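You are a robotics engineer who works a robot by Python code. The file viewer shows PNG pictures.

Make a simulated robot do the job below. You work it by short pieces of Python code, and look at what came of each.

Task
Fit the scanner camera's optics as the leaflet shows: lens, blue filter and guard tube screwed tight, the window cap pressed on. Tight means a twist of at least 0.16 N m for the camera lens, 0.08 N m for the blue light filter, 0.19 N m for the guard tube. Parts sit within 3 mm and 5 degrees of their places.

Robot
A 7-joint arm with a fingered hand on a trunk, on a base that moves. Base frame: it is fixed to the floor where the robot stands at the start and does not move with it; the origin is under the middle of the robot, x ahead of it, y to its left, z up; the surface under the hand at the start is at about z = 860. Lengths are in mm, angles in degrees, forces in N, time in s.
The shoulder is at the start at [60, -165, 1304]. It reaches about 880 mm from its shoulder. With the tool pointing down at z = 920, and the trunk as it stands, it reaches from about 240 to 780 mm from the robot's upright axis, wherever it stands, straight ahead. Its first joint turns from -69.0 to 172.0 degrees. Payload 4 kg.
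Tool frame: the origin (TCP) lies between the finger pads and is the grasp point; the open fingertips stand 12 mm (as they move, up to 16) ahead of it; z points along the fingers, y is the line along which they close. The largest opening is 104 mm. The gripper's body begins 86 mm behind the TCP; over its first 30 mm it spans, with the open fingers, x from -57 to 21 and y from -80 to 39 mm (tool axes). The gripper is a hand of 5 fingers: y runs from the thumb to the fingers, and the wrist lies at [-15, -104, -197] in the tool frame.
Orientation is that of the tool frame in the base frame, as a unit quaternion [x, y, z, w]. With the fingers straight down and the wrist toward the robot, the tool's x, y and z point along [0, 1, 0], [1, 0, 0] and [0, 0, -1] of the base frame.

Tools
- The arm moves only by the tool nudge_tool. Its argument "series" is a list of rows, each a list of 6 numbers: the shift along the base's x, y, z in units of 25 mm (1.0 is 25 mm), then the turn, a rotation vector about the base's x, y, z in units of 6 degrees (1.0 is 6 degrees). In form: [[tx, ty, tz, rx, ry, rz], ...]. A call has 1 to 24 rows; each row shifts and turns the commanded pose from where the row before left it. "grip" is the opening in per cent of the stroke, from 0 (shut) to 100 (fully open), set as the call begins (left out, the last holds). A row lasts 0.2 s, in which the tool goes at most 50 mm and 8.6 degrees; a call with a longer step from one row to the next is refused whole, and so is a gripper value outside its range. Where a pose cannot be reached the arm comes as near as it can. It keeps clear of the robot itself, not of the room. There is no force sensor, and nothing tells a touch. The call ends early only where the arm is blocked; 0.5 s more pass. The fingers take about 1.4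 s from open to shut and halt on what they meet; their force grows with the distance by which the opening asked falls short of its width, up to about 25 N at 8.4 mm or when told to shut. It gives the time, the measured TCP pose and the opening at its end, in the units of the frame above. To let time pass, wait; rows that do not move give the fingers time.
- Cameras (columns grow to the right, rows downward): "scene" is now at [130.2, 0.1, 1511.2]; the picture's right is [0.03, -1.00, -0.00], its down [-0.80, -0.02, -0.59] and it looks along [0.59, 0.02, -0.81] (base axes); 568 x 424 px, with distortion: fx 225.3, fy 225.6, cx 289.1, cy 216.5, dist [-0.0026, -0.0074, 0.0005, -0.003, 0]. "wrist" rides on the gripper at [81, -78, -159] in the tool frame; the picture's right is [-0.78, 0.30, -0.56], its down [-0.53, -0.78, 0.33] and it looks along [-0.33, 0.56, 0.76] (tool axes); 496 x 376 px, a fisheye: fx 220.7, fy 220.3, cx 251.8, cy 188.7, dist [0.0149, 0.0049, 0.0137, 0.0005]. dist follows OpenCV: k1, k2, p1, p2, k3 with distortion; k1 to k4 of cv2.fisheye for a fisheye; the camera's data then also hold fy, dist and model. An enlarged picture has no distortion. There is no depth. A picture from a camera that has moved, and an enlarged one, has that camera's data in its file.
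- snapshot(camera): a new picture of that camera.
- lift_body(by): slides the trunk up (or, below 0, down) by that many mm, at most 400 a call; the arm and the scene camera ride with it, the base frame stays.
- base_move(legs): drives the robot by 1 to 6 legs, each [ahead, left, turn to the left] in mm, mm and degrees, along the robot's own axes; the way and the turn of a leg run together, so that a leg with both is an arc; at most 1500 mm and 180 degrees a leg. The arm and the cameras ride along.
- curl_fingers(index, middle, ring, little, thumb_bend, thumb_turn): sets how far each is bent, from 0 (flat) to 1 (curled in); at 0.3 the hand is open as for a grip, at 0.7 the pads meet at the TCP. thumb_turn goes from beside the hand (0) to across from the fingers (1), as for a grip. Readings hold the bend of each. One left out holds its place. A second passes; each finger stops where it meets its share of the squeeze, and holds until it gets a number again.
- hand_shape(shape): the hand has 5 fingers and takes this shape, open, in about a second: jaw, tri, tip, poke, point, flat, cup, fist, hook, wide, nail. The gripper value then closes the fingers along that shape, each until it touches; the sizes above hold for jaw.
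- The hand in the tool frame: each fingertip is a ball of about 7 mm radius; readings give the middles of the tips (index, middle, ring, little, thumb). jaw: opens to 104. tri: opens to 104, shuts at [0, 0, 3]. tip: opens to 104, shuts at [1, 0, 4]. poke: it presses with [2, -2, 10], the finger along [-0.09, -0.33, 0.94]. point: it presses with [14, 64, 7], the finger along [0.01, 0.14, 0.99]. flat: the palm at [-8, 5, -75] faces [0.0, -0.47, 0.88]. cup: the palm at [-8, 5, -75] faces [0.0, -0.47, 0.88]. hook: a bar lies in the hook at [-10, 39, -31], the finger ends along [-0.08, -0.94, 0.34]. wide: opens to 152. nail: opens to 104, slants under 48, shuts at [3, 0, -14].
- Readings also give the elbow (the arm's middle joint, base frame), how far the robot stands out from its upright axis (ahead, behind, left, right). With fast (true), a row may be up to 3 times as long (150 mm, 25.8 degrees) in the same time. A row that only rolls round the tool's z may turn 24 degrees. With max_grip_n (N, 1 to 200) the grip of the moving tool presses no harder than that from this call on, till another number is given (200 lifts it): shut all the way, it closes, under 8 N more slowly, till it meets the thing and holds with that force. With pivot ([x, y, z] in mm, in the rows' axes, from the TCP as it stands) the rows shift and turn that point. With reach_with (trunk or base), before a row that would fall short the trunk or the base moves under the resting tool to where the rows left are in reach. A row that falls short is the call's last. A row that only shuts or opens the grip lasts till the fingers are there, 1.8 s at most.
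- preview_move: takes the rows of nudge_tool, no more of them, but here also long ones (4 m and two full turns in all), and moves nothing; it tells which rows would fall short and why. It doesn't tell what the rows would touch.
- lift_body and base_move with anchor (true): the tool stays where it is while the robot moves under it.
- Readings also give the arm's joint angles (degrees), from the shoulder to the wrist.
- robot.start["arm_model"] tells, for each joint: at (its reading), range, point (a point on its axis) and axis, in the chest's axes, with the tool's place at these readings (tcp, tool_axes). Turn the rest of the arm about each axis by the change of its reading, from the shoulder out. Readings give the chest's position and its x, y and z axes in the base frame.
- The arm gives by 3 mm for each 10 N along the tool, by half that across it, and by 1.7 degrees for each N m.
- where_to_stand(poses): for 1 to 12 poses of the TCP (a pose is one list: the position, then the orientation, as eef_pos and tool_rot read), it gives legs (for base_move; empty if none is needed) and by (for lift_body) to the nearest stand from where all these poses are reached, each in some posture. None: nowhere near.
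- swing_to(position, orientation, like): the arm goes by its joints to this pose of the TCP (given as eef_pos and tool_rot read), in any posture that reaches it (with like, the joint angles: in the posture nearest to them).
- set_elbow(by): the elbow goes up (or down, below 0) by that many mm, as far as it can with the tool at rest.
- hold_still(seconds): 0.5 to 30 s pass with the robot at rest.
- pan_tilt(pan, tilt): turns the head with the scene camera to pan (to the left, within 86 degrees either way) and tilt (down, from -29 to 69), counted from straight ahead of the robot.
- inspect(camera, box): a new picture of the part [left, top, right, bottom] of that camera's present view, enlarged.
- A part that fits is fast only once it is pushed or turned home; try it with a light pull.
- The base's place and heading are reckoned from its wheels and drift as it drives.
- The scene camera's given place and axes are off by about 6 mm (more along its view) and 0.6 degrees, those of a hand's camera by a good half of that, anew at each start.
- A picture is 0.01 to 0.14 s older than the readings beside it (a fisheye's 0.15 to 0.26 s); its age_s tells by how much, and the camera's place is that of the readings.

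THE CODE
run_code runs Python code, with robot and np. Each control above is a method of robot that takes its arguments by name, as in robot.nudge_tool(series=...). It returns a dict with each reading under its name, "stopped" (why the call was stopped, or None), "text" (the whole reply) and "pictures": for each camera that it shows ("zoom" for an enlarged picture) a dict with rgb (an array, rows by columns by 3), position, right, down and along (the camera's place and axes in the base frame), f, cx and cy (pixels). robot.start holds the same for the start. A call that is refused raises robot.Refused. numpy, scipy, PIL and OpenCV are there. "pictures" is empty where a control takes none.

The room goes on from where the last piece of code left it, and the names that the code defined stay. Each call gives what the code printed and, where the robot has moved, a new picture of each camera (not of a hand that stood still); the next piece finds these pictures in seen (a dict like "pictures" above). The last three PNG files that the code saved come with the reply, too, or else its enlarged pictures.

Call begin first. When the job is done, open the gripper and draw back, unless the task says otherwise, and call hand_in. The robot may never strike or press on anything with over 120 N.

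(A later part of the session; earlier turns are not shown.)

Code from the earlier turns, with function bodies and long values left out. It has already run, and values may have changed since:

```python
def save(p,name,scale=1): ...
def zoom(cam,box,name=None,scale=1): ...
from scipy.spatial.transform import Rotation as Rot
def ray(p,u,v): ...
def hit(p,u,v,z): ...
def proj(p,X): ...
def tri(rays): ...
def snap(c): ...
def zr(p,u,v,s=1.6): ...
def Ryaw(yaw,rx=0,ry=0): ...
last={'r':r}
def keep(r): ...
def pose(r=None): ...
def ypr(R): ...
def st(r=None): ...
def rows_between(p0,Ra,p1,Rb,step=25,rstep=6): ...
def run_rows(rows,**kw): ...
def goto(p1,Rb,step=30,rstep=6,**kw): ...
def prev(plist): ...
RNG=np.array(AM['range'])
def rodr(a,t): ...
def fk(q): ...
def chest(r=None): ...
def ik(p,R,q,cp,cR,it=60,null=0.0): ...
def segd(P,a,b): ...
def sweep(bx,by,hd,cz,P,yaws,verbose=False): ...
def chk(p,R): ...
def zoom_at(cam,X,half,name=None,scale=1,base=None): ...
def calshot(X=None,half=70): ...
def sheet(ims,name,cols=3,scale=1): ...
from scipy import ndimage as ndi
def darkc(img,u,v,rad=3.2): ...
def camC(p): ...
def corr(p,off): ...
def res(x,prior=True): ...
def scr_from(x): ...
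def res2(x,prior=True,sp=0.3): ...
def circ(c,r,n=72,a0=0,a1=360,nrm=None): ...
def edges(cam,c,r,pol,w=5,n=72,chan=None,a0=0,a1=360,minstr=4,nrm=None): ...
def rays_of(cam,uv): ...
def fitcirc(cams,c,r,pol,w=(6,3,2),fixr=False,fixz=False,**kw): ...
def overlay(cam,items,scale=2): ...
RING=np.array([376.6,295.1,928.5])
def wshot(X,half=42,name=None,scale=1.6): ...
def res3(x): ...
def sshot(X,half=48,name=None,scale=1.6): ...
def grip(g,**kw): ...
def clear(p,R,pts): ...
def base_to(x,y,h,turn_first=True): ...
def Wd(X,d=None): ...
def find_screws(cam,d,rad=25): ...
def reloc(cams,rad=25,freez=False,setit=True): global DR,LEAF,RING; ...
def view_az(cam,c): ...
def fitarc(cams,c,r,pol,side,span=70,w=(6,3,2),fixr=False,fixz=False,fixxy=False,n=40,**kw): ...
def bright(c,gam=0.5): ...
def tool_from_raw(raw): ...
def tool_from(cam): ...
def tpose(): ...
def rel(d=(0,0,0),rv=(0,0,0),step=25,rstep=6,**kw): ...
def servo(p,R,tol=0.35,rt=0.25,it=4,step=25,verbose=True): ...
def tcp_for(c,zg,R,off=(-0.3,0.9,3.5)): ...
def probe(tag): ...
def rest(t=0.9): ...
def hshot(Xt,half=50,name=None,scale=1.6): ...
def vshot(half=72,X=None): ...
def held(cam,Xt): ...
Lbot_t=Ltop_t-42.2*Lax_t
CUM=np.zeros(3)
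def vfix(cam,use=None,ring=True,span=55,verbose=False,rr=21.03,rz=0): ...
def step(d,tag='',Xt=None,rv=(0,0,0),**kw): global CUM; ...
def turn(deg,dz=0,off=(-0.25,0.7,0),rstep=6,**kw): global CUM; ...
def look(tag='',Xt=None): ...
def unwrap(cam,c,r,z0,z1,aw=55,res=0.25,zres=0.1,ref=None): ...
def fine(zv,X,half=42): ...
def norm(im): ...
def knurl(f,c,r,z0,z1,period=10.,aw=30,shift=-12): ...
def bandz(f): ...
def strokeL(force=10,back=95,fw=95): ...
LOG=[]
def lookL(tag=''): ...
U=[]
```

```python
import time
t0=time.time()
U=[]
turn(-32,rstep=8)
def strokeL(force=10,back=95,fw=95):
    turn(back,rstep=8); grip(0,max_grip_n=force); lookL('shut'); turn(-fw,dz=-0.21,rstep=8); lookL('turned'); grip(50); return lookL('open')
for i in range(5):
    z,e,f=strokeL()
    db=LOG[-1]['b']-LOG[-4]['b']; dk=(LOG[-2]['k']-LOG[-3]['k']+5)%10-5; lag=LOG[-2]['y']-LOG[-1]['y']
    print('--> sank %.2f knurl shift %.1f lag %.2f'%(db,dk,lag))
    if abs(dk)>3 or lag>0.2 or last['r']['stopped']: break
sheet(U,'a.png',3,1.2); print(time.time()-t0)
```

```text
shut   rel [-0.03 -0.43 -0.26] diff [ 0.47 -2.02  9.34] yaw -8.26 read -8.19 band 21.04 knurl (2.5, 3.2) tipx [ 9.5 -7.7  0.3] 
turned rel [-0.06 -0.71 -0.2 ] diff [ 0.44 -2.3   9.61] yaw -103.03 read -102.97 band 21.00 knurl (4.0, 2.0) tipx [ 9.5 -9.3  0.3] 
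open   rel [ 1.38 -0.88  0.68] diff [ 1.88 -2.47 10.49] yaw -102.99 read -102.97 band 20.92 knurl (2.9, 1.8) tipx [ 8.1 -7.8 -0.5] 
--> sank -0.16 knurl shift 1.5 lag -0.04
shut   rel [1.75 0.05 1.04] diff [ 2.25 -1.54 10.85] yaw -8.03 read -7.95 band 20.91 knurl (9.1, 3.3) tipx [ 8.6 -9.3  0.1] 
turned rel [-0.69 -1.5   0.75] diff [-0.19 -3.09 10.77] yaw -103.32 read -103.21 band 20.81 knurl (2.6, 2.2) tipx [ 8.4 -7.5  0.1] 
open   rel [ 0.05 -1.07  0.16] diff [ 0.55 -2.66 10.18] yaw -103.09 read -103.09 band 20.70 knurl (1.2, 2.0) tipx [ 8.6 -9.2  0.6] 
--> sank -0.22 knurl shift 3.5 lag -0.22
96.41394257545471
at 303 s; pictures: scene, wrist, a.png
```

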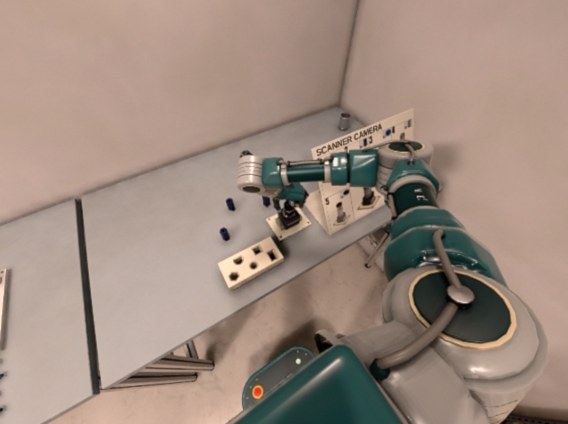

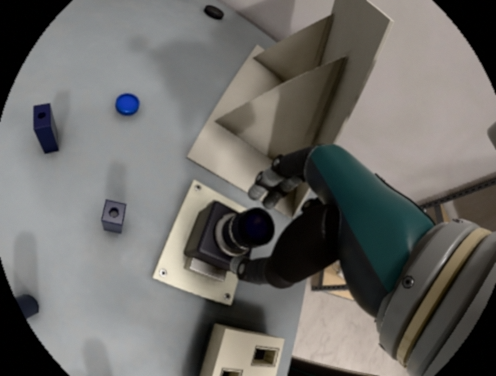

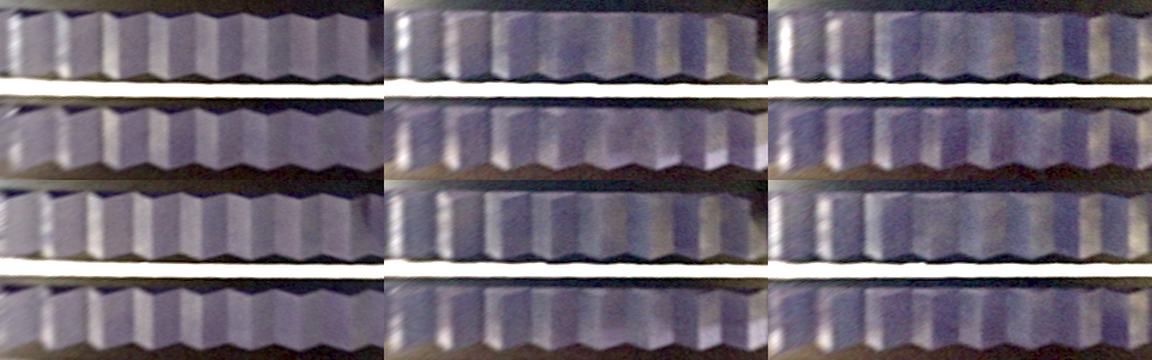

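```python
U=[]
def strokeL(force=10,back=95,fw=95):
    global CUM
    b=LOG[-1]['b']
    turn(back,rstep=8); rest(); e=held(vfix(vshot(80)),Lbot_t)-RING; d=-e+[0,0,b-22.2]
    if np.linalg.norm(d)>1.0: rel(d*0.7); CUM=CUM+d*0.7
    grip(0,max_grip_n=force); lookL('shut'); turn(-fw,dz=-0.21,rstep=8); lookL('turned'); grip(50); return lookL('open')
slow=0
for i in range(6):
    z,e,f=strokeL()
    db=LOG[-1]['b']-LOG[-4]['b']; dk=(LOG[-2]['k']-LOG[-3]['k']+5)%10-5; lag=LOG[-2]['y']-LOG[-1]['y']
    print('--> sank %.2f knurl shift %.1f lag %.2f'%(db,dk,lag))
    slow=slow+1 if db>-0.1 else 0
    if slow>=2 or lag>0.2 or last['r']['stopped']: break
sheet(U,'a.png',3,1.2)
```

```text
shut   rel [ 0.27  0.21 -0.88] diff [-0.29 -1.23  9.51] yaw -7.96 read -8.03 band 20.69 knurl (7.2, 3.1) tipx [ 8.3 -9.5 -0.1] 
turned rel [ 0.59 -0.39 -0.75] diff [ 0.02 -1.82  9.84] yaw -102.99 read -102.97 band 20.32 knurl (9.9, 2.0) tipx [ 8.3 -9.5 -0.1] 
open   rel [ 1.15 -0.56 -0.36] diff [ 0.59 -2.   10.24] yaw -103.00 read -102.97 band 20.50 knurl (9.6, 2.1) tipx [ 9.4 -9.3  0. ] 
--> sank -0.20 knurl shift 2.7 lag 0.01
shut   rel [-0.1  -0.56 -1.78] diff [-0.45 -2.3   9.69] yaw -7.97 read -8.03 band 20.38 knurl (5.5, 3.3) tipx [ 8.7 -9.   0.3] 
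turned rel [ 0.39 -0.35 -1.44] diff [ 0.04 -2.09 10.24] yaw -103.17 read -103.21 band 20.23 knurl (8.9, 2.1) tipx [ 8.7 -9.  -0.5] 
open   rel [ 1.25  0.32 -2.08] diff [ 0.89 -1.42  9.59] yaw -102.90 read -102.86 band 20.04 knurl (7.8, 1.9) tipx [ 9.  -9.7 -0.6] 
--> sank -0.46 knurl shift 3.4 lag -0.28
shut   rel [-0.06  0.44 -1.7 ] diff [-0.64 -1.65 10.73] yaw -8.17 read -8.19 band 20.16 knurl (4.5, 2.9) tipx [ 9.9 -9.1 -0.2] 
turned rel [ 0.35  0.21 -2.  ] diff [-0.22 -1.88 10.64] yaw -103.14 read -103.10 band 20.12 knurl (7.0, 2.1) tipx [ 9.9 -9.6  0.5] 
open   rel [ 1.68  1.26 -1.25] diff [ 1.1  -0.83 11.39] yaw -102.97 read -102.97 band 20.15 knurl (5.7, 1.8) tipx [ 8.6 -8.6 -0.3] 
--> sank 0.11 knurl shift 2.5 lag -0.17
shut   rel [ 0.85  0.2  -1.55] diff [ 0.28 -1.89 11.09] yaw -7.98 read -7.95 band 20.10 knurl (2.0, 3.2) tipx [ 8.8 -8.4  1.3] 
turned rel [ 0.51 -0.73 -1.78] diff [-0.07 -2.82 11.07] yaw -103.22 read -103.21 band 19.80 knurl (3.1, 2.0) tipx [ 8.8 -8.   0. ] 
open   rel [ 1.29  0.82 -2.19] diff [ 0.72 -1.27 10.66] yaw -102.93 read -102.86 band 19.86 knurl (2.7, 1.7) tipx [ 9.  -8.4 -0.2] 
--> sank -0.29 knurl shift 1.1 lag -0.29
shut   rel [ 0.12  0.75 -1.96] diff [ 0.58 -1.05 10.95] yaw -7.85 read -7.87 band 19.81 knurl (8.7, 3.0) tipx [ 7.3 -8.4 -0.2] 
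turned rel [ 0.55 -0.03 -1.7 ] diff [ 1.01 -1.84 11.41] yaw -103.32 read -103.33 band 19.65 knurl (7.6, 2.3) tipx [ 9.1 -8.4  0.6] 
open   rel [ 0.71  0.9  -1.61] diff [ 1.17 -0.9  11.5 ] yaw -103.06 read -102.97 band 19.61 knurl (6.5, 1.7) tipx [ 9.3 -7.9  0. ] 
--> sank -0.25 knurl shift -1.1 lag -0.26
shut   rel [ 0.45  1.05 -2.37] diff [ 0.92 -0.76 10.75] yaw -7.98 read -8.03 band 19.52 knurl (2.8, 3.4) tipx [ 9.  -9.5  0.3] 
turned rel [ 0.57 -0.38 -2.28] diff [ 1.03 -2.19 11.05] yaw -103.17 read -103.10 band 19.40 knurl (3.0, 2.1) tipx [ 9.  -9.5  0.1] 
open   rel [ 0.6   0.75 -2.3 ] diff [ 1.06 -1.06 11.02] yaw -102.93 read -102.86 band 19.54 knurl (1.8, 2.0) tipx [ 7.7 -8.8 -0.1] 
--> sank -0.07 knurl shift 0.2 lag -0.24
at 384 s; pictures: scene, wrist, a.png
```

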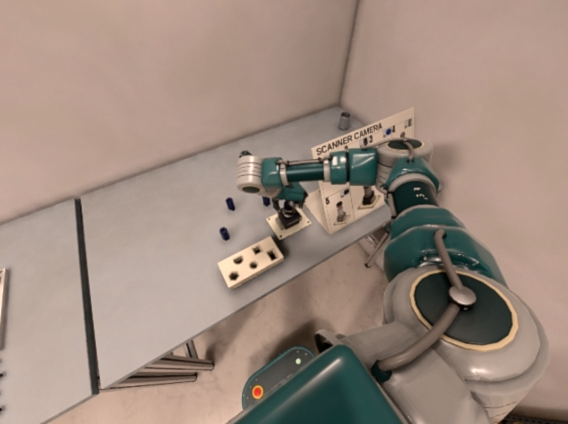

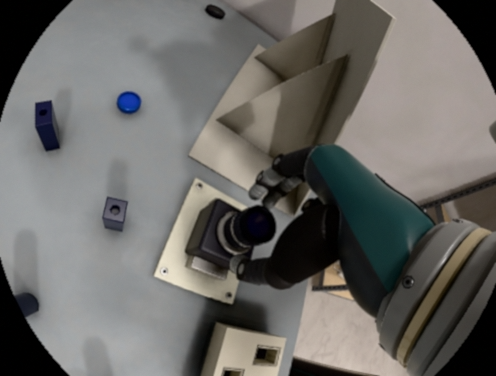

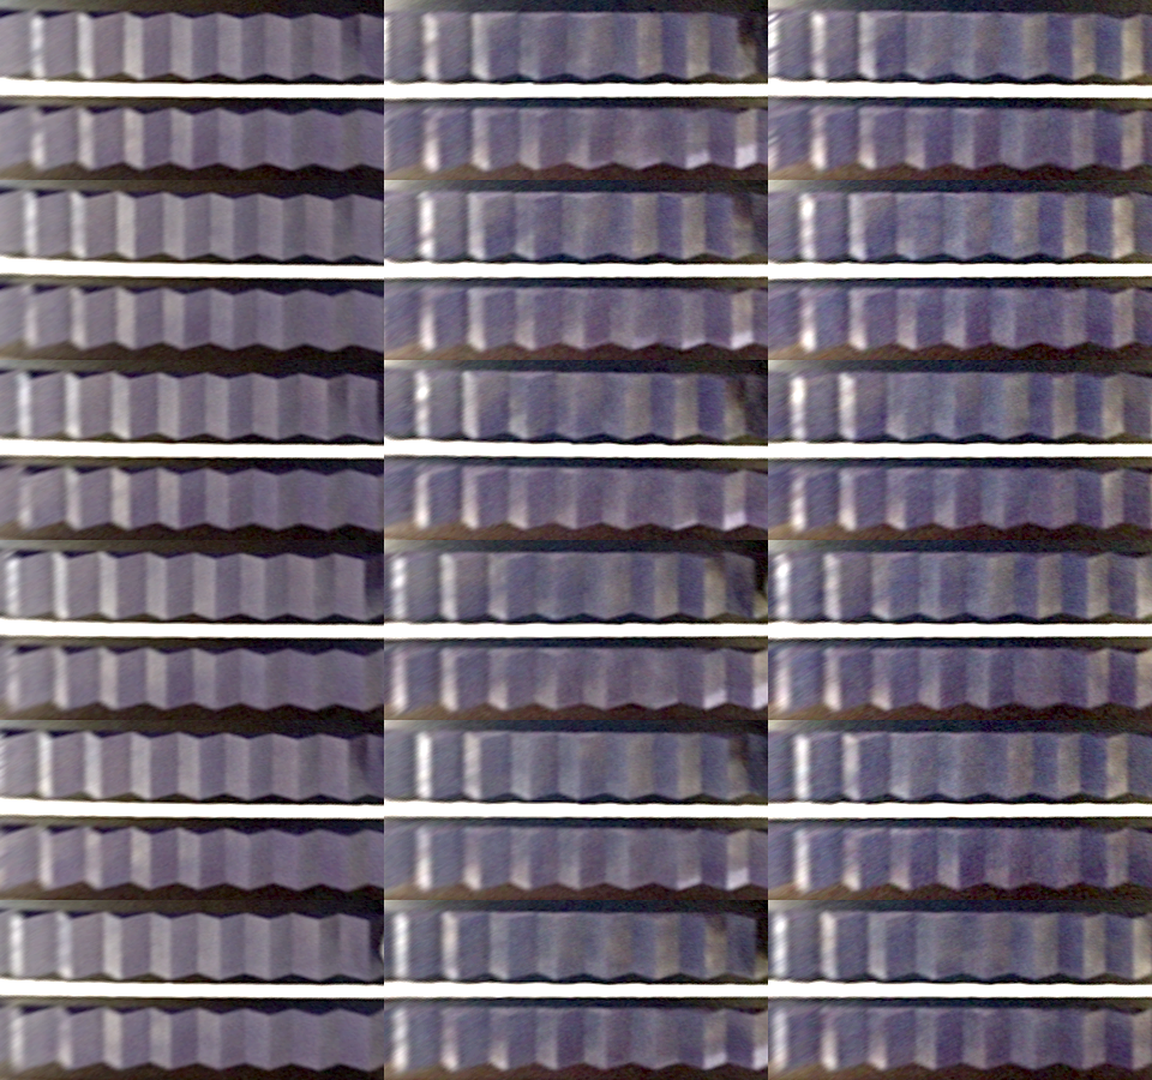

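```python
U=[]; slow=0
for i in range(7):
    z,e,f=strokeL()
    db=(LOG[-1]['b']+LOG[-2]['b'])/2-(LOG[-4]['b']+LOG[-3]['b'])/2; dk=(LOG[-2]['k']-LOG[-3]['k']+5)%10-5; lag=LOG[-2]['y']-LOG[-1]['y']
    print('--> sank %.2f knurl shift %.1f lag %.2f'%(db,dk,lag))
    slow=slow+1 if db>-0.08 else 0
    if slow>=2 or lag>0.15 or last['r']['stopped']: break
sheet(U,'a.png',3,1.2)
save(bright(f,.6),'b.png',1.6)
```

```text
shut   rel [ 0.39 -0.71 -2.72] diff [ 0.65 -1.86 11.94] yaw -7.95 read -7.87 band 19.42 knurl (8.1, 2.9) tipx [ 8.8 -8.  -0.2] 
turned rel [-0.36 -0.15 -3.27] diff [-0.1 -1.3 11.6] yaw -103.19 read -103.33 band 19.11 knurl (8.3, 2.0) tipx [ 9.6 -8.9  0.2] 
open   rel [ 0.39  0.39 -3.68] diff [ 0.65 -0.75 11.19] yaw -103.01 read -102.97 band 19.41 knurl (8.1, 1.9) tipx [ 9.  -8.9  0.1] 
--> sank -0.21 knurl shift 0.2 lag -0.17
shut   rel [ 0.51 -0.86 -3.14] diff [ 0.77 -2.   11.73] yaw -8.04 read -8.03 band 19.28 knurl (5.7, 3.1) tipx [10.  -9.  -0.5] 
turned rel [-0.55 -0.43 -3.28] diff [-0.28 -1.57 11.8 ] yaw -103.15 read -103.10 band 18.91 knurl (6.9, 2.0) tipx [10.3 -9.  -0.5] 
open   rel [ 0.65  0.62 -3.43] diff [ 0.91 -0.53 11.65] yaw -103.01 read -103.09 band 18.99 knurl (5.9, 1.9) tipx [ 8.9 -8.6  0.2] 
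--> sank -0.39 knurl shift 1.2 lag -0.14
shut   rel [ 0.37  0.87 -4.04] diff [ 0.63 -0.27 11.04] yaw -7.91 read -7.95 band 19.03 knurl (1.8, 3.6) tipx [ 9.2 -8.9 -0.4] 
turned rel [ 1.27 -0.52 -2.74] diff [ 1.53 -1.67 12.55] yaw -103.07 read -103.09 band 19.09 knurl (7.6, 2.3) tipx [ 9.2 -7.3  1. ] 
open   rel [ 0.44  0.41 -3.42] diff [ 0.7  -0.74 11.87] yaw -102.92 read -102.86 band 18.96 knurl (7.3, 1.8) tipx [ 8.7 -7.9  0.3] 
--> sank 0.01 knurl shift -4.2 lag -0.15
shut   rel [ 0.47 -0.08 -4.07] diff [ 0.74 -1.23 11.22] yaw -8.05 read -8.19 band 18.89 knurl (3.8, 3.2) tipx [10.1 -8.6  0. ] 
turned rel [ 3.97 -1.03 -2.61] diff [ 4.23 -2.17 12.88] yaw -102.98 read -102.97 band 19.06 knurl (3.0, 2.5) tipx [10.  -8.5  0.3] 
open   rel [ 1.04  0.93 -4.25] diff [ 1.31 -0.22 11.24] yaw -103.01 read -102.97 band 18.91 knurl (2.8, 2.0) tipx [ 8.8 -9.5 -0.6] 
--> sank 0.06 knurl shift -0.8 lag 0.04
at 436 s; pictures: scene, wrist, a.png, b.png
```

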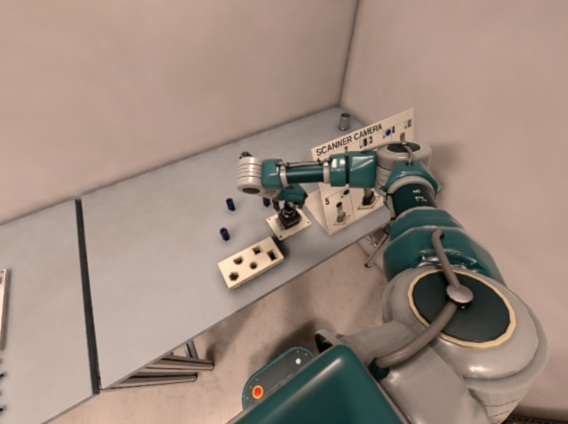

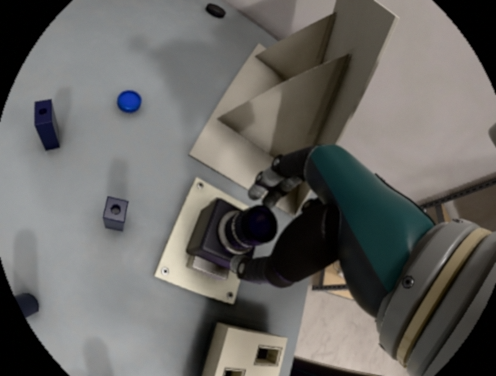

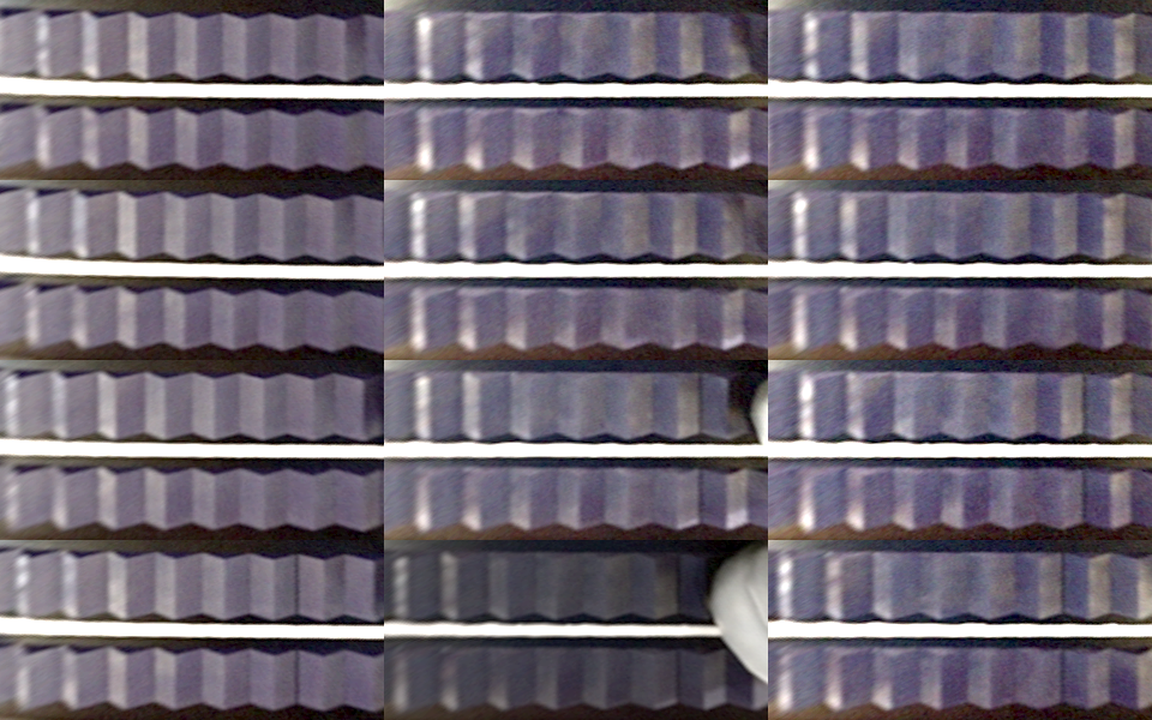

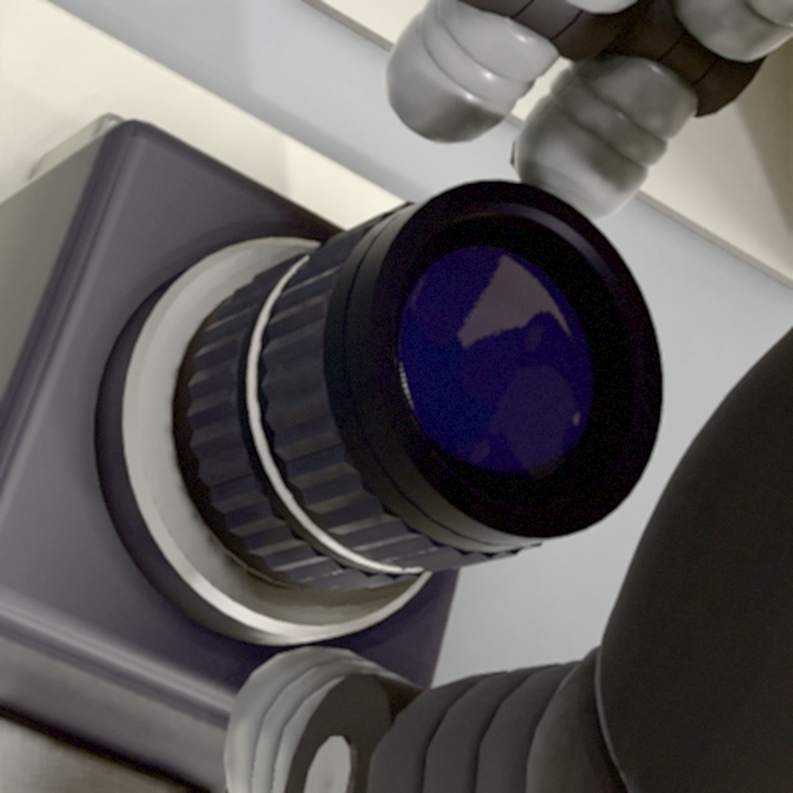

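```python
U=[]
def center(zrel,Xt=None,tol=0.8,it=2):
    global CUM
    for i in range(it):
        rest(); e=held(vfix(vshot(80)),Lbot_t if Xt is None else Xt)-RING; d=-e+[0,0,zrel]
        if np.linalg.norm(d)<tol: break
        rel(d*0.7); CUM=CUM+d*0.7
    return e
turn(18,rstep=8); center(-3.3); lookL('open'); n0=len(LOG)-1
for force in (16,22):
    grip(0,max_grip_n=force); lookL('shut%d'%force)
    for k in range(3):
        turn(-6,rstep=3); lookL('t-6')
    grip(50); lookL('open'); turn(18,rstep=8); center(-3.3); lookL('back')
print([(l['tag'],round(float((l['k']+l['y'])%10),1)) for l in LOG[n0:]])
sheet([norm(unwrap(l['f'],RING,16.7,RING[2]+19,RING[2]+32,zres=0.4,aw=45,ref=-94+125)) for l in LOG[n0:]],'a.png',1,2.5)
```

```text
open   rel [-0.24 -0.16 -2.76] diff [ 1.36 -0.12 12.34] yaw -85.17 read -85.19 band 18.94 knurl (6.7, 1.8) tipx [ 8.8 -9.5 -0.6] 
shut16 rel [-0.03 -0.2  -2.92] diff [ 1.57 -0.16 12.18] yaw -85.17 read -85.19 band 18.97 knurl (6.6, 2.3) tipx [ 8.1 -9.4  0.6] 
t-6    rel [ 0.61 -0.3  -2.93] diff [ 2.21 -0.26 12.16] yaw -90.71 read -90.80 band 19.06 knurl (2.2, 2.3) tipx [ 9.6 -9.4 -1.9] 
t-6    rel [-0.2  -0.39 -3.29] diff [ 1.4  -0.35 11.81] yaw -96.53 read -96.54 band 19.19 knurl (7.5, 2.3) tipx [ 9.6 -9.4 -1.6] 
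t-6    rel [-0.93 -0.63 -3.17] diff [ 0.67 -0.59 11.93] yaw -102.12 read -102.06 band 18.93 knurl (6.1, 2.1) tipx [ 9.1 -8.5 -0.5] 
open   rel [-0.38 -1.88 -2.74] diff [ 1.22 -1.84 12.35] yaw -102.74 read -102.74 band 18.85 knurl (5.2, 1.8) tipx [ 9.  -8.4  0.7] 
back   rel [-0.34 -0.07 -3.59] diff [-0.38 -1.02 11.18] yaw -84.91 read -84.96 band 19.04 knurl (9.5, 1.7) tipx [ 9.  -8.4  0.7] 
shut22 rel [ 0.47 -0.12 -3.59] diff [ 0.43 -1.07 11.19] yaw -84.92 read -84.96 band 18.96 knurl (9.7, 2.9) tipx [ 10.7 -10.9  -0.1] 
t-6    rel [ 0.49  0.09 -3.49] diff [ 0.45 -0.86 11.29] yaw -90.76 read -90.80 band 19.02 knurl (5.2, 2.4) tipx [ 8.4 -8.8 -1.1] 
t-6    rel [ 1.66 -0.1  -3.5 ] diff [ 1.62 -1.05 11.28] yaw -96.51 read -96.42 band 18.88 knurl (0.5, 2.1) tipx [ 8.4 -8.7 -2.2] 
t-6    rel [ 3.53 -6.73 -3.2 ] diff [ 3.49 -7.68 11.58] yaw -103.40 read -103.44 band 19.15 knurl (7.7, 2.5) tipx [  7.8 -10.4  16. ] 
open   rel [ 1.22  0.19 -3.42] diff [ 1.18 -0.76 11.36] yaw -102.96 read -102.97 band 18.96 knurl (5.7, 2.0) tipx [ 9.2 -9.7 -0.6] 
back   rel [ 0.49  0.06 -2.99] diff [ 0.74 -0.4  11.83] yaw -85.05 read -85.19 band 18.93 knurl (9.2, 1.7) tipx [ 9.2 -9.7 -0.6] 
[('open', 1.5), ('shut16', 1.4), ('t-6', 1.5), ('t-6', 1.0), ('t-6', 4.0), ('open', 2.5), ('back', 4.6), ('shut22', 4.8), ('t-6', 4.4), ('t-6', 4.0), ('t-6', 4.3), ('open', 2.7), ('back', 4.2)]
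at 471 s; pictures: scene, wrist, a.png
```

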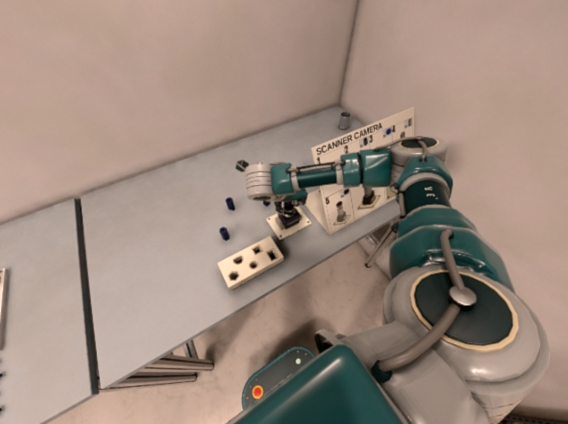

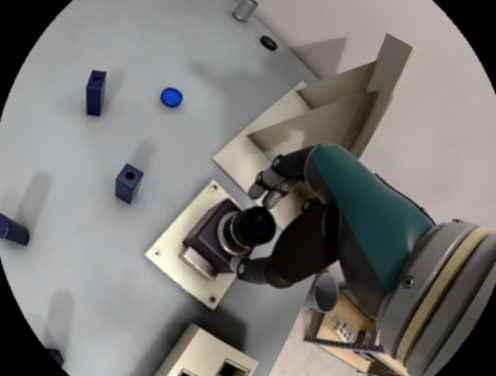

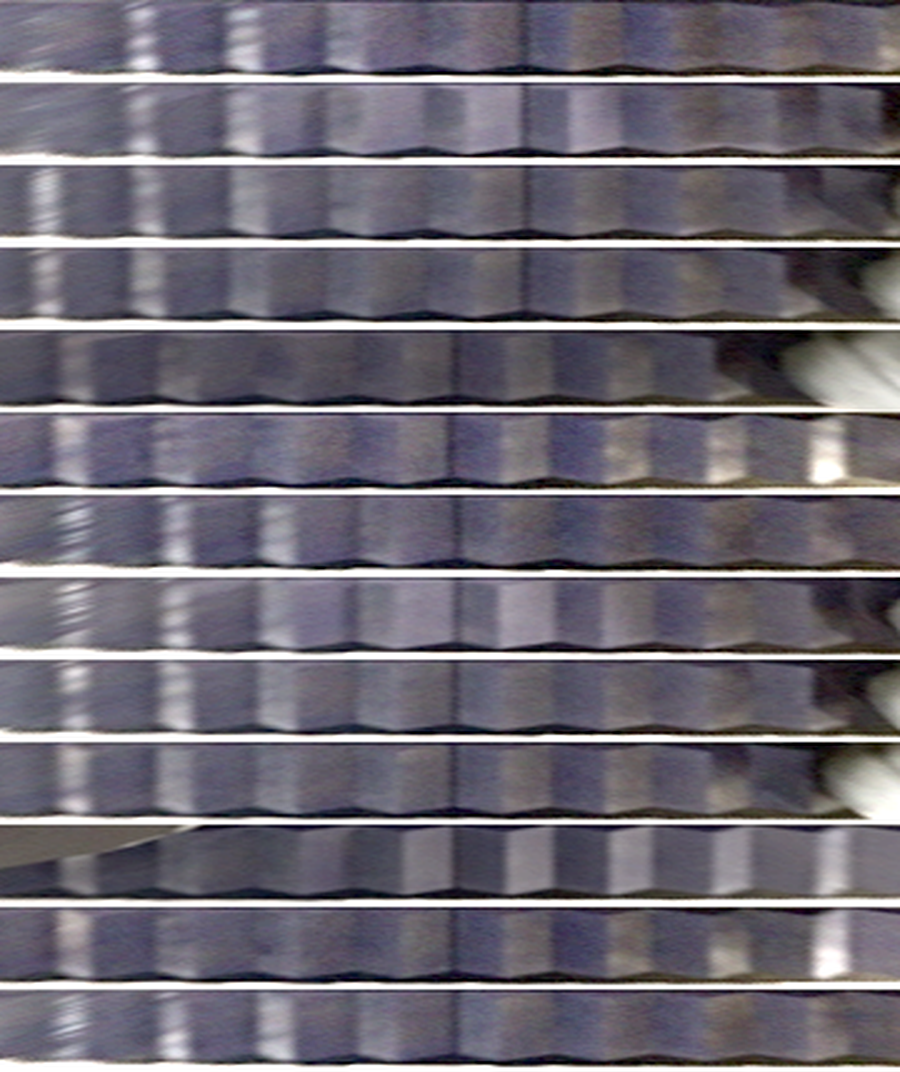

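```python
center(-5.5)
z,e0=look('open'); grip(0,max_grip_n=8); z,e=look('shut')
for k in range(5): z,e=step([0,0,2],'pull')
grip(50); z,e=look('open')
```

```text
open cum [ -1.09   0.06 -16.46] rel [-0.25  0.02 -5.04] diff [ 0.84 -0.04 11.42] ypr [-85.06   0.19  -0.18] tips [[9.2, 33.4, 3.6], [-9.7, 33.1, 3.9], [-0.6, -34.2, 3.4]] 
shut cum [ -1.09   0.06 -16.46] rel [-0.49 -0.94 -5.36] diff [ 0.6 -1.  11.1] ypr [-85.22   0.19  -0.25] tips [[8.8, 18.9, 4.1], [-8.2, 18.2, 2.1], [0.8, -21.9, 2.5]] 
pull cum [ -1.09   0.06 -14.46] rel [-0.78 -0.81 -4.78] diff [ 0.31 -0.87  9.68] ypr [-85.18   0.11  -0.23] tips [[10.3, 18.3, 4.9], [-8.4, 19.0, 3.7], [0.8, -21.9, 2.5]] 
pull cum [ -1.09   0.06 -12.46] rel [-1.28 -0.51 -3.43] diff [-0.19 -0.56  9.03] ypr [-85.05   0.11  -0.19] tips [[8.1, 19.7, 4.4], [-8.4, 19.0, 3.7], [0.8, -21.9, 2.5]] 
pull cum [ -1.09   0.06 -10.46] rel [-0.65 -0.7  -1.18] diff [ 0.44 -0.76  9.29] ypr [-85.14   0.11  -0.19] tips [[9.9, 19.6, 3.9], [-8.4, 19.0, 3.7], [0.8, -21.9, 2.5]] 
pull cum [-1.09  0.06 -8.46] rel [-0.17 -1.16  1.4 ] diff [ 0.92 -1.22  9.86] ypr [-85.19   0.16  -0.19] tips [[9.9, 19.6, 3.9], [-8.4, 19.0, 3.7], [0.6, -22.7, 2.7]] 
pull cum [-1.09  0.06 -6.46] rel [-0.53 -1.23  3.2 ] diff [ 0.56 -1.29  9.66] ypr [-85.11   0.15  -0.2 ] tips [[9.9, 19.6, 3.9], [-8.4, 19.0, 3.7], [0.6, -22.7, 2.7]] 
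open cum [-1.09  0.06 -6.46] rel [-0.92 -1.    5.41] diff [ 0.17 -1.06 11.87] ypr [-85.06   0.19  -0.2 ] tips [[8.7, 33.8, 4.0], [-7.6, 33.6, 4.0], [0.2, -33.8, 2.9]]
at 488 s; pictures: scene, wrist, 964_zoom.png, 968_zoom.png, 972_zoom.png
```

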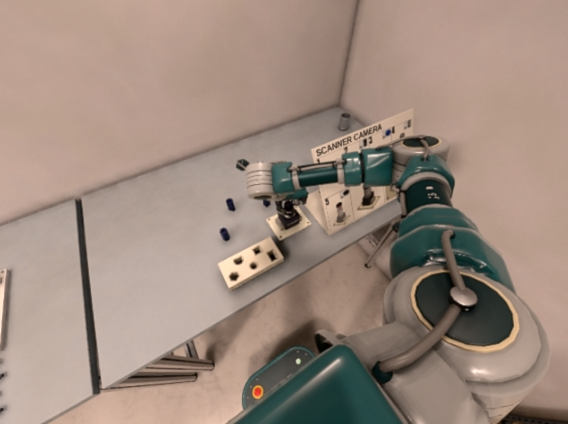

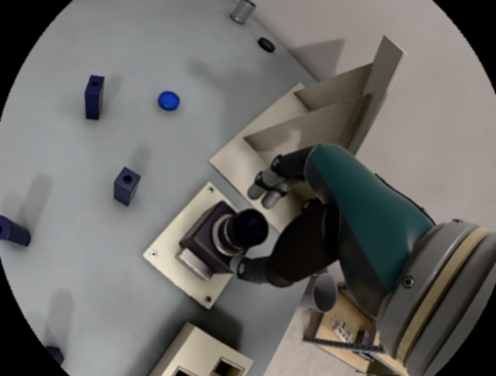

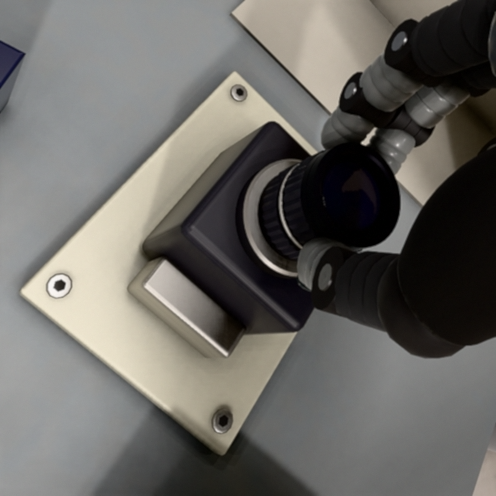

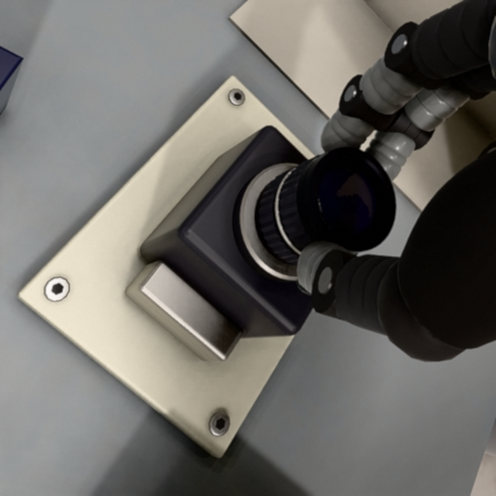

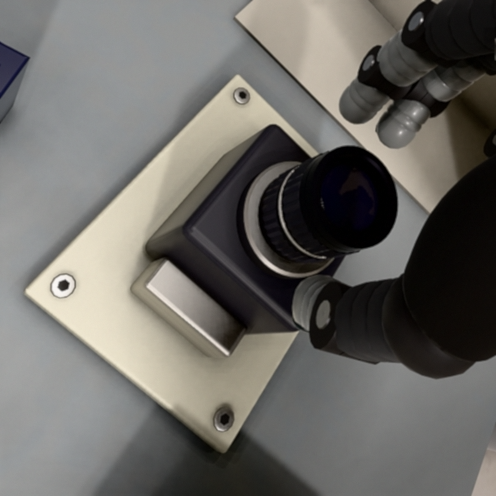

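```python
center(-3.3,it=3); lookL('open'); n0=len(LOG)-1; y0=LOG[-1]['y']
grip(0,max_grip_n=17); lookL('shut')
tot=0
for k in range(4):
    turn(-4,rstep=2); tot+=4; lookL('t-%d'%tot); lag=LOG[-1]['y']-(y0-tot); print('   lag %.2f -> %.2f Nm'%(lag,lag/1.7))
    if lag>0.8 or abs(last['r']['fingertips'][4][0])>4: break
grip(50); lookL('open')
sheet([norm(unwrap(l['f'],RING,16.7,RING[2]+19,RING[2]+32,zres=0.4,aw=45,ref=-94+125)) for l in LOG[n0:]],'a.png',1,2.5)
```

```text
open   rel [ 0.05 -0.21 -3.67] diff [-0.15 -0.75 11.98] yaw -85.04 read -85.07 band 18.80 knurl (9.2, 2.0) tipx [ 8.7 -7.6  0.2] 
shut   rel [-0.06 -0.87 -3.74] diff [-0.27 -1.41 11.91] yaw -85.13 read -85.07 band 18.98 knurl (0.0, 2.3) tipx [ 9.2 -9.4  0.3] 
t-4    rel [ 0.33 -1.12 -3.74] diff [ 0.13 -1.66 11.91] yaw -88.99 read -88.97 band 18.98 knurl (3.4, 2.5) tipx [ 9.9 -7.6 -0.5] 
   lag 0.05 -> 0.03 Nm
t-8    rel [ 0.47 -0.78 -3.67] diff [ 0.27 -1.31 11.98] yaw -92.55 read -92.52 band 18.93 knurl (6.5, 2.5) tipx [ 9.9 -7.9 -1.2] 
   lag 0.49 -> 0.29 Nm
t-12   rel [ 0.25 -0.24 -3.59] diff [ 0.04 -0.78 12.06] yaw -96.66 read -96.65 band 18.96 knurl (0.5, 2.4) tipx [ 10.  -10.1  -1.2] 
   lag 0.38 -> 0.23 Nm
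t-16   rel [ 0.92 -0.09 -3.57] diff [ 0.71 -0.63 12.08] yaw -100.46 read -100.33 band 18.85 knurl (4.2, 2.3) tipx [  9.4 -10.1  -1.2] 
   lag 0.58 -> 0.34 Nm
open   rel [ 0.21  0.15 -4.12] diff [ 0.   -0.39 11.53] yaw -101.03 read -101.02 band 18.99 knurl (3.7, 2.0) tipx [ 8.9 -9.2  0.9]
at 505 s; pictures: scene, wrist, a.png
```

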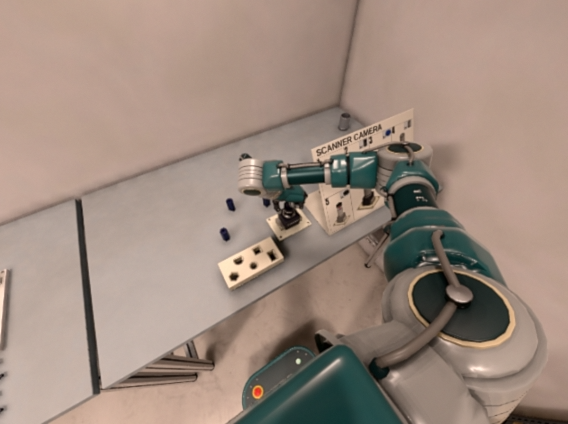

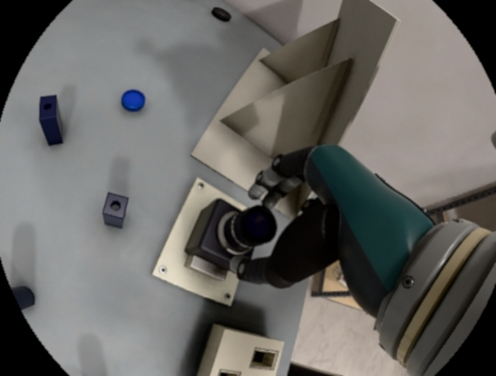

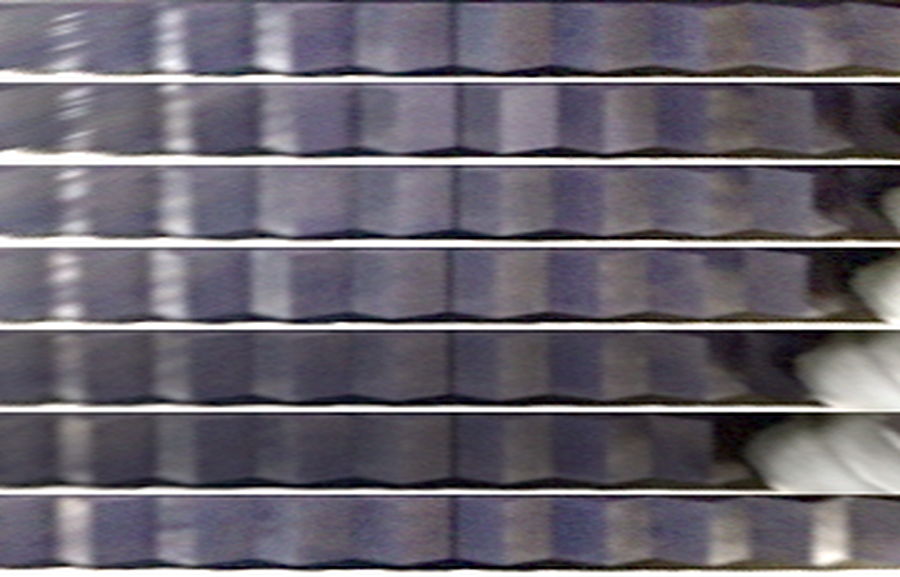

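```python
rel([0,0,45],step=15); rest()
V=[]
for p,R in [([372,318,1015],Ryaw(-90)),([360,315,1015],Ryaw(-55)),([365,305,1015],Ryaw(-20))]:
    print(chk(p,R)); goto(p,R); rest(); zv=vfix(vshot(80),verbose=True); V.append(fine(zv,RING+[0,0,30]))
fl=fitarc(V,RING+[0,0,39],16.37,+1,'far',span=80,w=(8,4,3)); print(fl,fl[0][:3]-RING)
sheet([overlay(bright(v),[circ(fl[0][:3],fl[0][3]),circ(RING,21)])[150:850,150:850] for v in V],'a.png',3,0.75)
def ikfix(p,R,q,cp,cR,j=2,it=60):
    p=cR.T@(np.array(p,float)-cp);R=cR.T@R;q=np.array(q,float); idx=[i for i in range(7) if i!=j]
    for _ in range(it):
        t,Rr,pts,axs=fk(q); e=np.r_[(p-t)/300,Rot.from_matrix(R@Rr.T).as_rotvec()]
        if np.linalg.norm(e)<2e-4: break
        J=np.vstack([np.cross(axs,t-pts).T/300,axs.T])[:,idx]; dq=J.T@np.linalg.solve(J@J.T+1e-4*np.eye(6),e)
        q[idx]+=np.degrees(dq)/max(1,np.abs(dq).max()/0.25); q=np.clip(q,RNG[:,0],RNG[:,1])
    t,Rr,pts,axs=fk(q)
    return q,np.linalg.norm(p-t)+np.degrees(Rot.from_matrix(R@Rr.T).magnitude()),pts@cR.T+cp
def swivel(b,P,R,js=(-70,-90,-110,-130,-145)):
    cp=np.array([b[0],b[1],b[3]],float);cR=Rot.from_euler('z',b[2],degrees=True).as_matrix(); q=np.array([70,55,-90,95,50,-80,100.])
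    for j in js:
        q[2]=j; q,e,pts=ikfix(P,R,q,cp,cR); c=clear(P,R,pts); k=min(c,key=c.get)
        if e<1: print('   q',q.round(0),'elbow',pts[3].round(0),k,round(c[k]),'margin',round(min((q-RNG[:,0]).min(),(RNG[:,1]-q).min())))
FILT=Wd([537.7,154.5,873])
for b in [(-67,647,-8,1323),(0,700,-8,1323),(40,620,10,1323),(40,640,20,1350)]:
    for y in (-50,-80):
        print(b,y); swivel(b,FILT,Ryaw(y))
```

```text
(np.float64(32.3888745217691), np.float64(0.03287422856730979), array([  70.,   52.,  -85.,  110.,   50., -113.,  137.]))
   vfix ['s1', 's2', 's3'] 16 [ 0.38 -1.09  0.92 -0.06 -0.01 -0.01] 0.9
(np.float64(40.78029071899163), np.float64(0.00041169322221761473), array([ 73.,  64., -93., 123.,  39., -92., 111.]))
   vfix ['s1', 's2', 's3', 's4'] 16 [ 0.17 -0.11 -0.72  0.03  0.01 -0.02] 0.6
(np.float64(41.82041323689218), np.float64(0.0017671362275313571), array([ 75.,  76., -96., 124.,  38., -62.,  76.]))
   vfix ['s1', 's3', 's4'] 16 [ 0.61 -0.73  0.63 -0.07  0.02 -0.03] 0.6
(array([375.74, 292.35, 967.75,  16.43]), 0.05, 120) [-0.16 -0.2  39.25]
(-67, 647, -8, 1323) -50
   q [ 55.  42. -70.  53.  36. -52.  69.] elbow [ 156.  234. 1178.] fore -29 margin 51
   q [ 64.  43. -90.  53.  45. -48.  76.] elbow [ 169.  228. 1210.] fore -31 margin 51
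   q [  73.   42. -110.   53.   54.  -42.   83.] elbow [ 186.  230. 1240.] fore -29 margin 37
   q [  81.   39. -130.   53.   64.  -36.   89.] elbow [ 206.  242. 1268.] fore -25 margin 17
   q [  86.   34. -145.   53.   72.  -30.   93.] elbow [ 224.  257. 1287.] fore -20 margin 2
(-67, 647, -8, 1323) -80
   q [ 59.  32. -70.  39.  32. -69.  92.] elbow [ 202.  280. 1176.] fore 9 margin 37
   q [ 66.  33. -90.  39.  46. -65.  97.] elbow [ 212.  275. 1202.] fore 8 margin 37
   q [  72.   32. -110.   39.   61.  -60.  101.] elbow [ 225.  277. 1227.] fore 9 margin 37
   q [  78.   29. -130.   39.   76.  -54.  104.] elbow [ 240.  288. 1249.] fore 15 margin 17
   q [  82.   25. -145.   39.   89.  -49.  105.] elbow [ 252.  301. 1263.] fore 22 margin 2
(0, 700, -8, 1323) -50
   q [ 50.  55. -70.  64.  38. -49.  70.] elbow [ 162.  243. 1193.] fore -26 margin 62
   q [ 61.  56. -90.  64.  44. -44.  77.] elbow [ 177.  238. 1224.] fore -27 margin 57
   q [  72.   55. -110.   64.   49.  -39.   84.] elbow [ 195.  239. 1253.] fore -27 margin 37
   q [  82.   51. -130.   64.   55.  -33.   92.] elbow [ 218.  247. 1282.] fore -23 margin 17
   q [  89.   47. -145.   64.   59.  -28.   99.] elbow [ 240.  260. 1302.] fore -18 margin 2
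(0, 700, -8, 1323) -80
   q [ 54.  46. -70.  56.  34. -69.  94.] elbow [ 204.  271. 1182.] fore 6 margin 46
   q [ 63.  48. -90.  56.  45. -64. 100.] elbow [ 217.  265. 1214.] fore 5 margin 51
   q [  73.   46. -110.   56.   55.  -59.  105.] elbow [ 234.  267. 1244.] fore 7 margin 37
   q [  81.   43. -130.   56.   66.  -52.  110.] elbow [ 256.  277. 1272.] fore 15 margin 17
   q [  87.   38. -145.   56.   76.  -46.  113.] elbow [ 275.  292. 1292.] fore 25 margin 2
(40, 620, 10, 1323) -50
   q [ 30.  82. -70.  92.  31. -50. 104.] elbow [ 221.  147. 1272.] fore -47 margin 52
   q [ 48.  83. -90.  92.  32. -49. 107.] elbow [ 229.  148. 1282.] fore -46 margin 52
   q [  66.   82. -110.   92.   32.  -47.  109.] elbow [ 237.  150. 1292.] fore -42 margin 37
   q [  83.   81. -130.   92.   33.  -46.  113.] elbow [ 248.  153. 1303.] fore -38 margin 17
   q [  95.   79. -145.   92.   33.  -44.  117.] elbow [ 261.  157. 1315.] fore -33 margin 2
(40, 620, 10, 1323) -80
   q [ 37.  75. -70.  87.  40. -72. 120.] elbow [ 249.  162. 1243.] fore -31 margin 43
   q [ 53.  76. -90.  87.  43. -69. 123.] elbow [ 262.  164. 1262.] fore -22 margin 46
   q [  69.   75. -110.   87.   46.  -66.  127.] elbow [ 276.  167. 1279.] fore -13 margin 37
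   q [  84.   73. -130.   87.   49.  -63.  131.] elbow [ 293.  174. 1299.] fore -2 margin 17
   q [  94.   69. -145.   87.   53.  -59.  134.] elbow [ 311.  184. 1317.] fore 9 margin 2
(40, 640, 20, 1350) -50
   q [ 14.  90. -70.  88.  28. -37. 121.] elbow [ 277.  191. 1333.] fore -24 margin 51
   q [ 34.  90. -90.  88.  28. -37. 121.] elbow [ 277.  191. 1333.] fore -24 margin 51
   q [  54.   90. -110.   88.   28.  -37.  121.] elbow [ 277.  191. 1334.] fore -24 margin 37
   q [  74.   90. -130.   88.   28.  -37.  121.] elbow [ 278.  191. 1334.] fore -24 margin 17
   q [  89.   90. -145.   88.   28.  -37.  121.] elbow [ 278.  191. 1334.] fore -24 margin 2
(40, 640, 20, 1350) -80
   q [ 23.  84. -70.  84.  45. -59. 128.] elbow [ 290.  200. 1304.] fore 4 margin 44
   q [ 41.  84. -90.  84.  46. -57. 129.] elbow [ 297.  202. 1311.] fore 7 margin 43
   q [  59.   84. -110.   84.   47.  -56.  131.] elbow [ 305.  205. 1317.] fore 11 margin 37
   q [  76.   83. -130.   84.   49.  -54.  133.] elbow [ 314.  209. 1325.] fore 16 margin 17
   q [  89.   81. -145.   84.   50.  -52.  135.] elbow [ 324.  214. 1333.] fore 21 margin 2
at 513 s; pictures: scene, wrist, a.png
```

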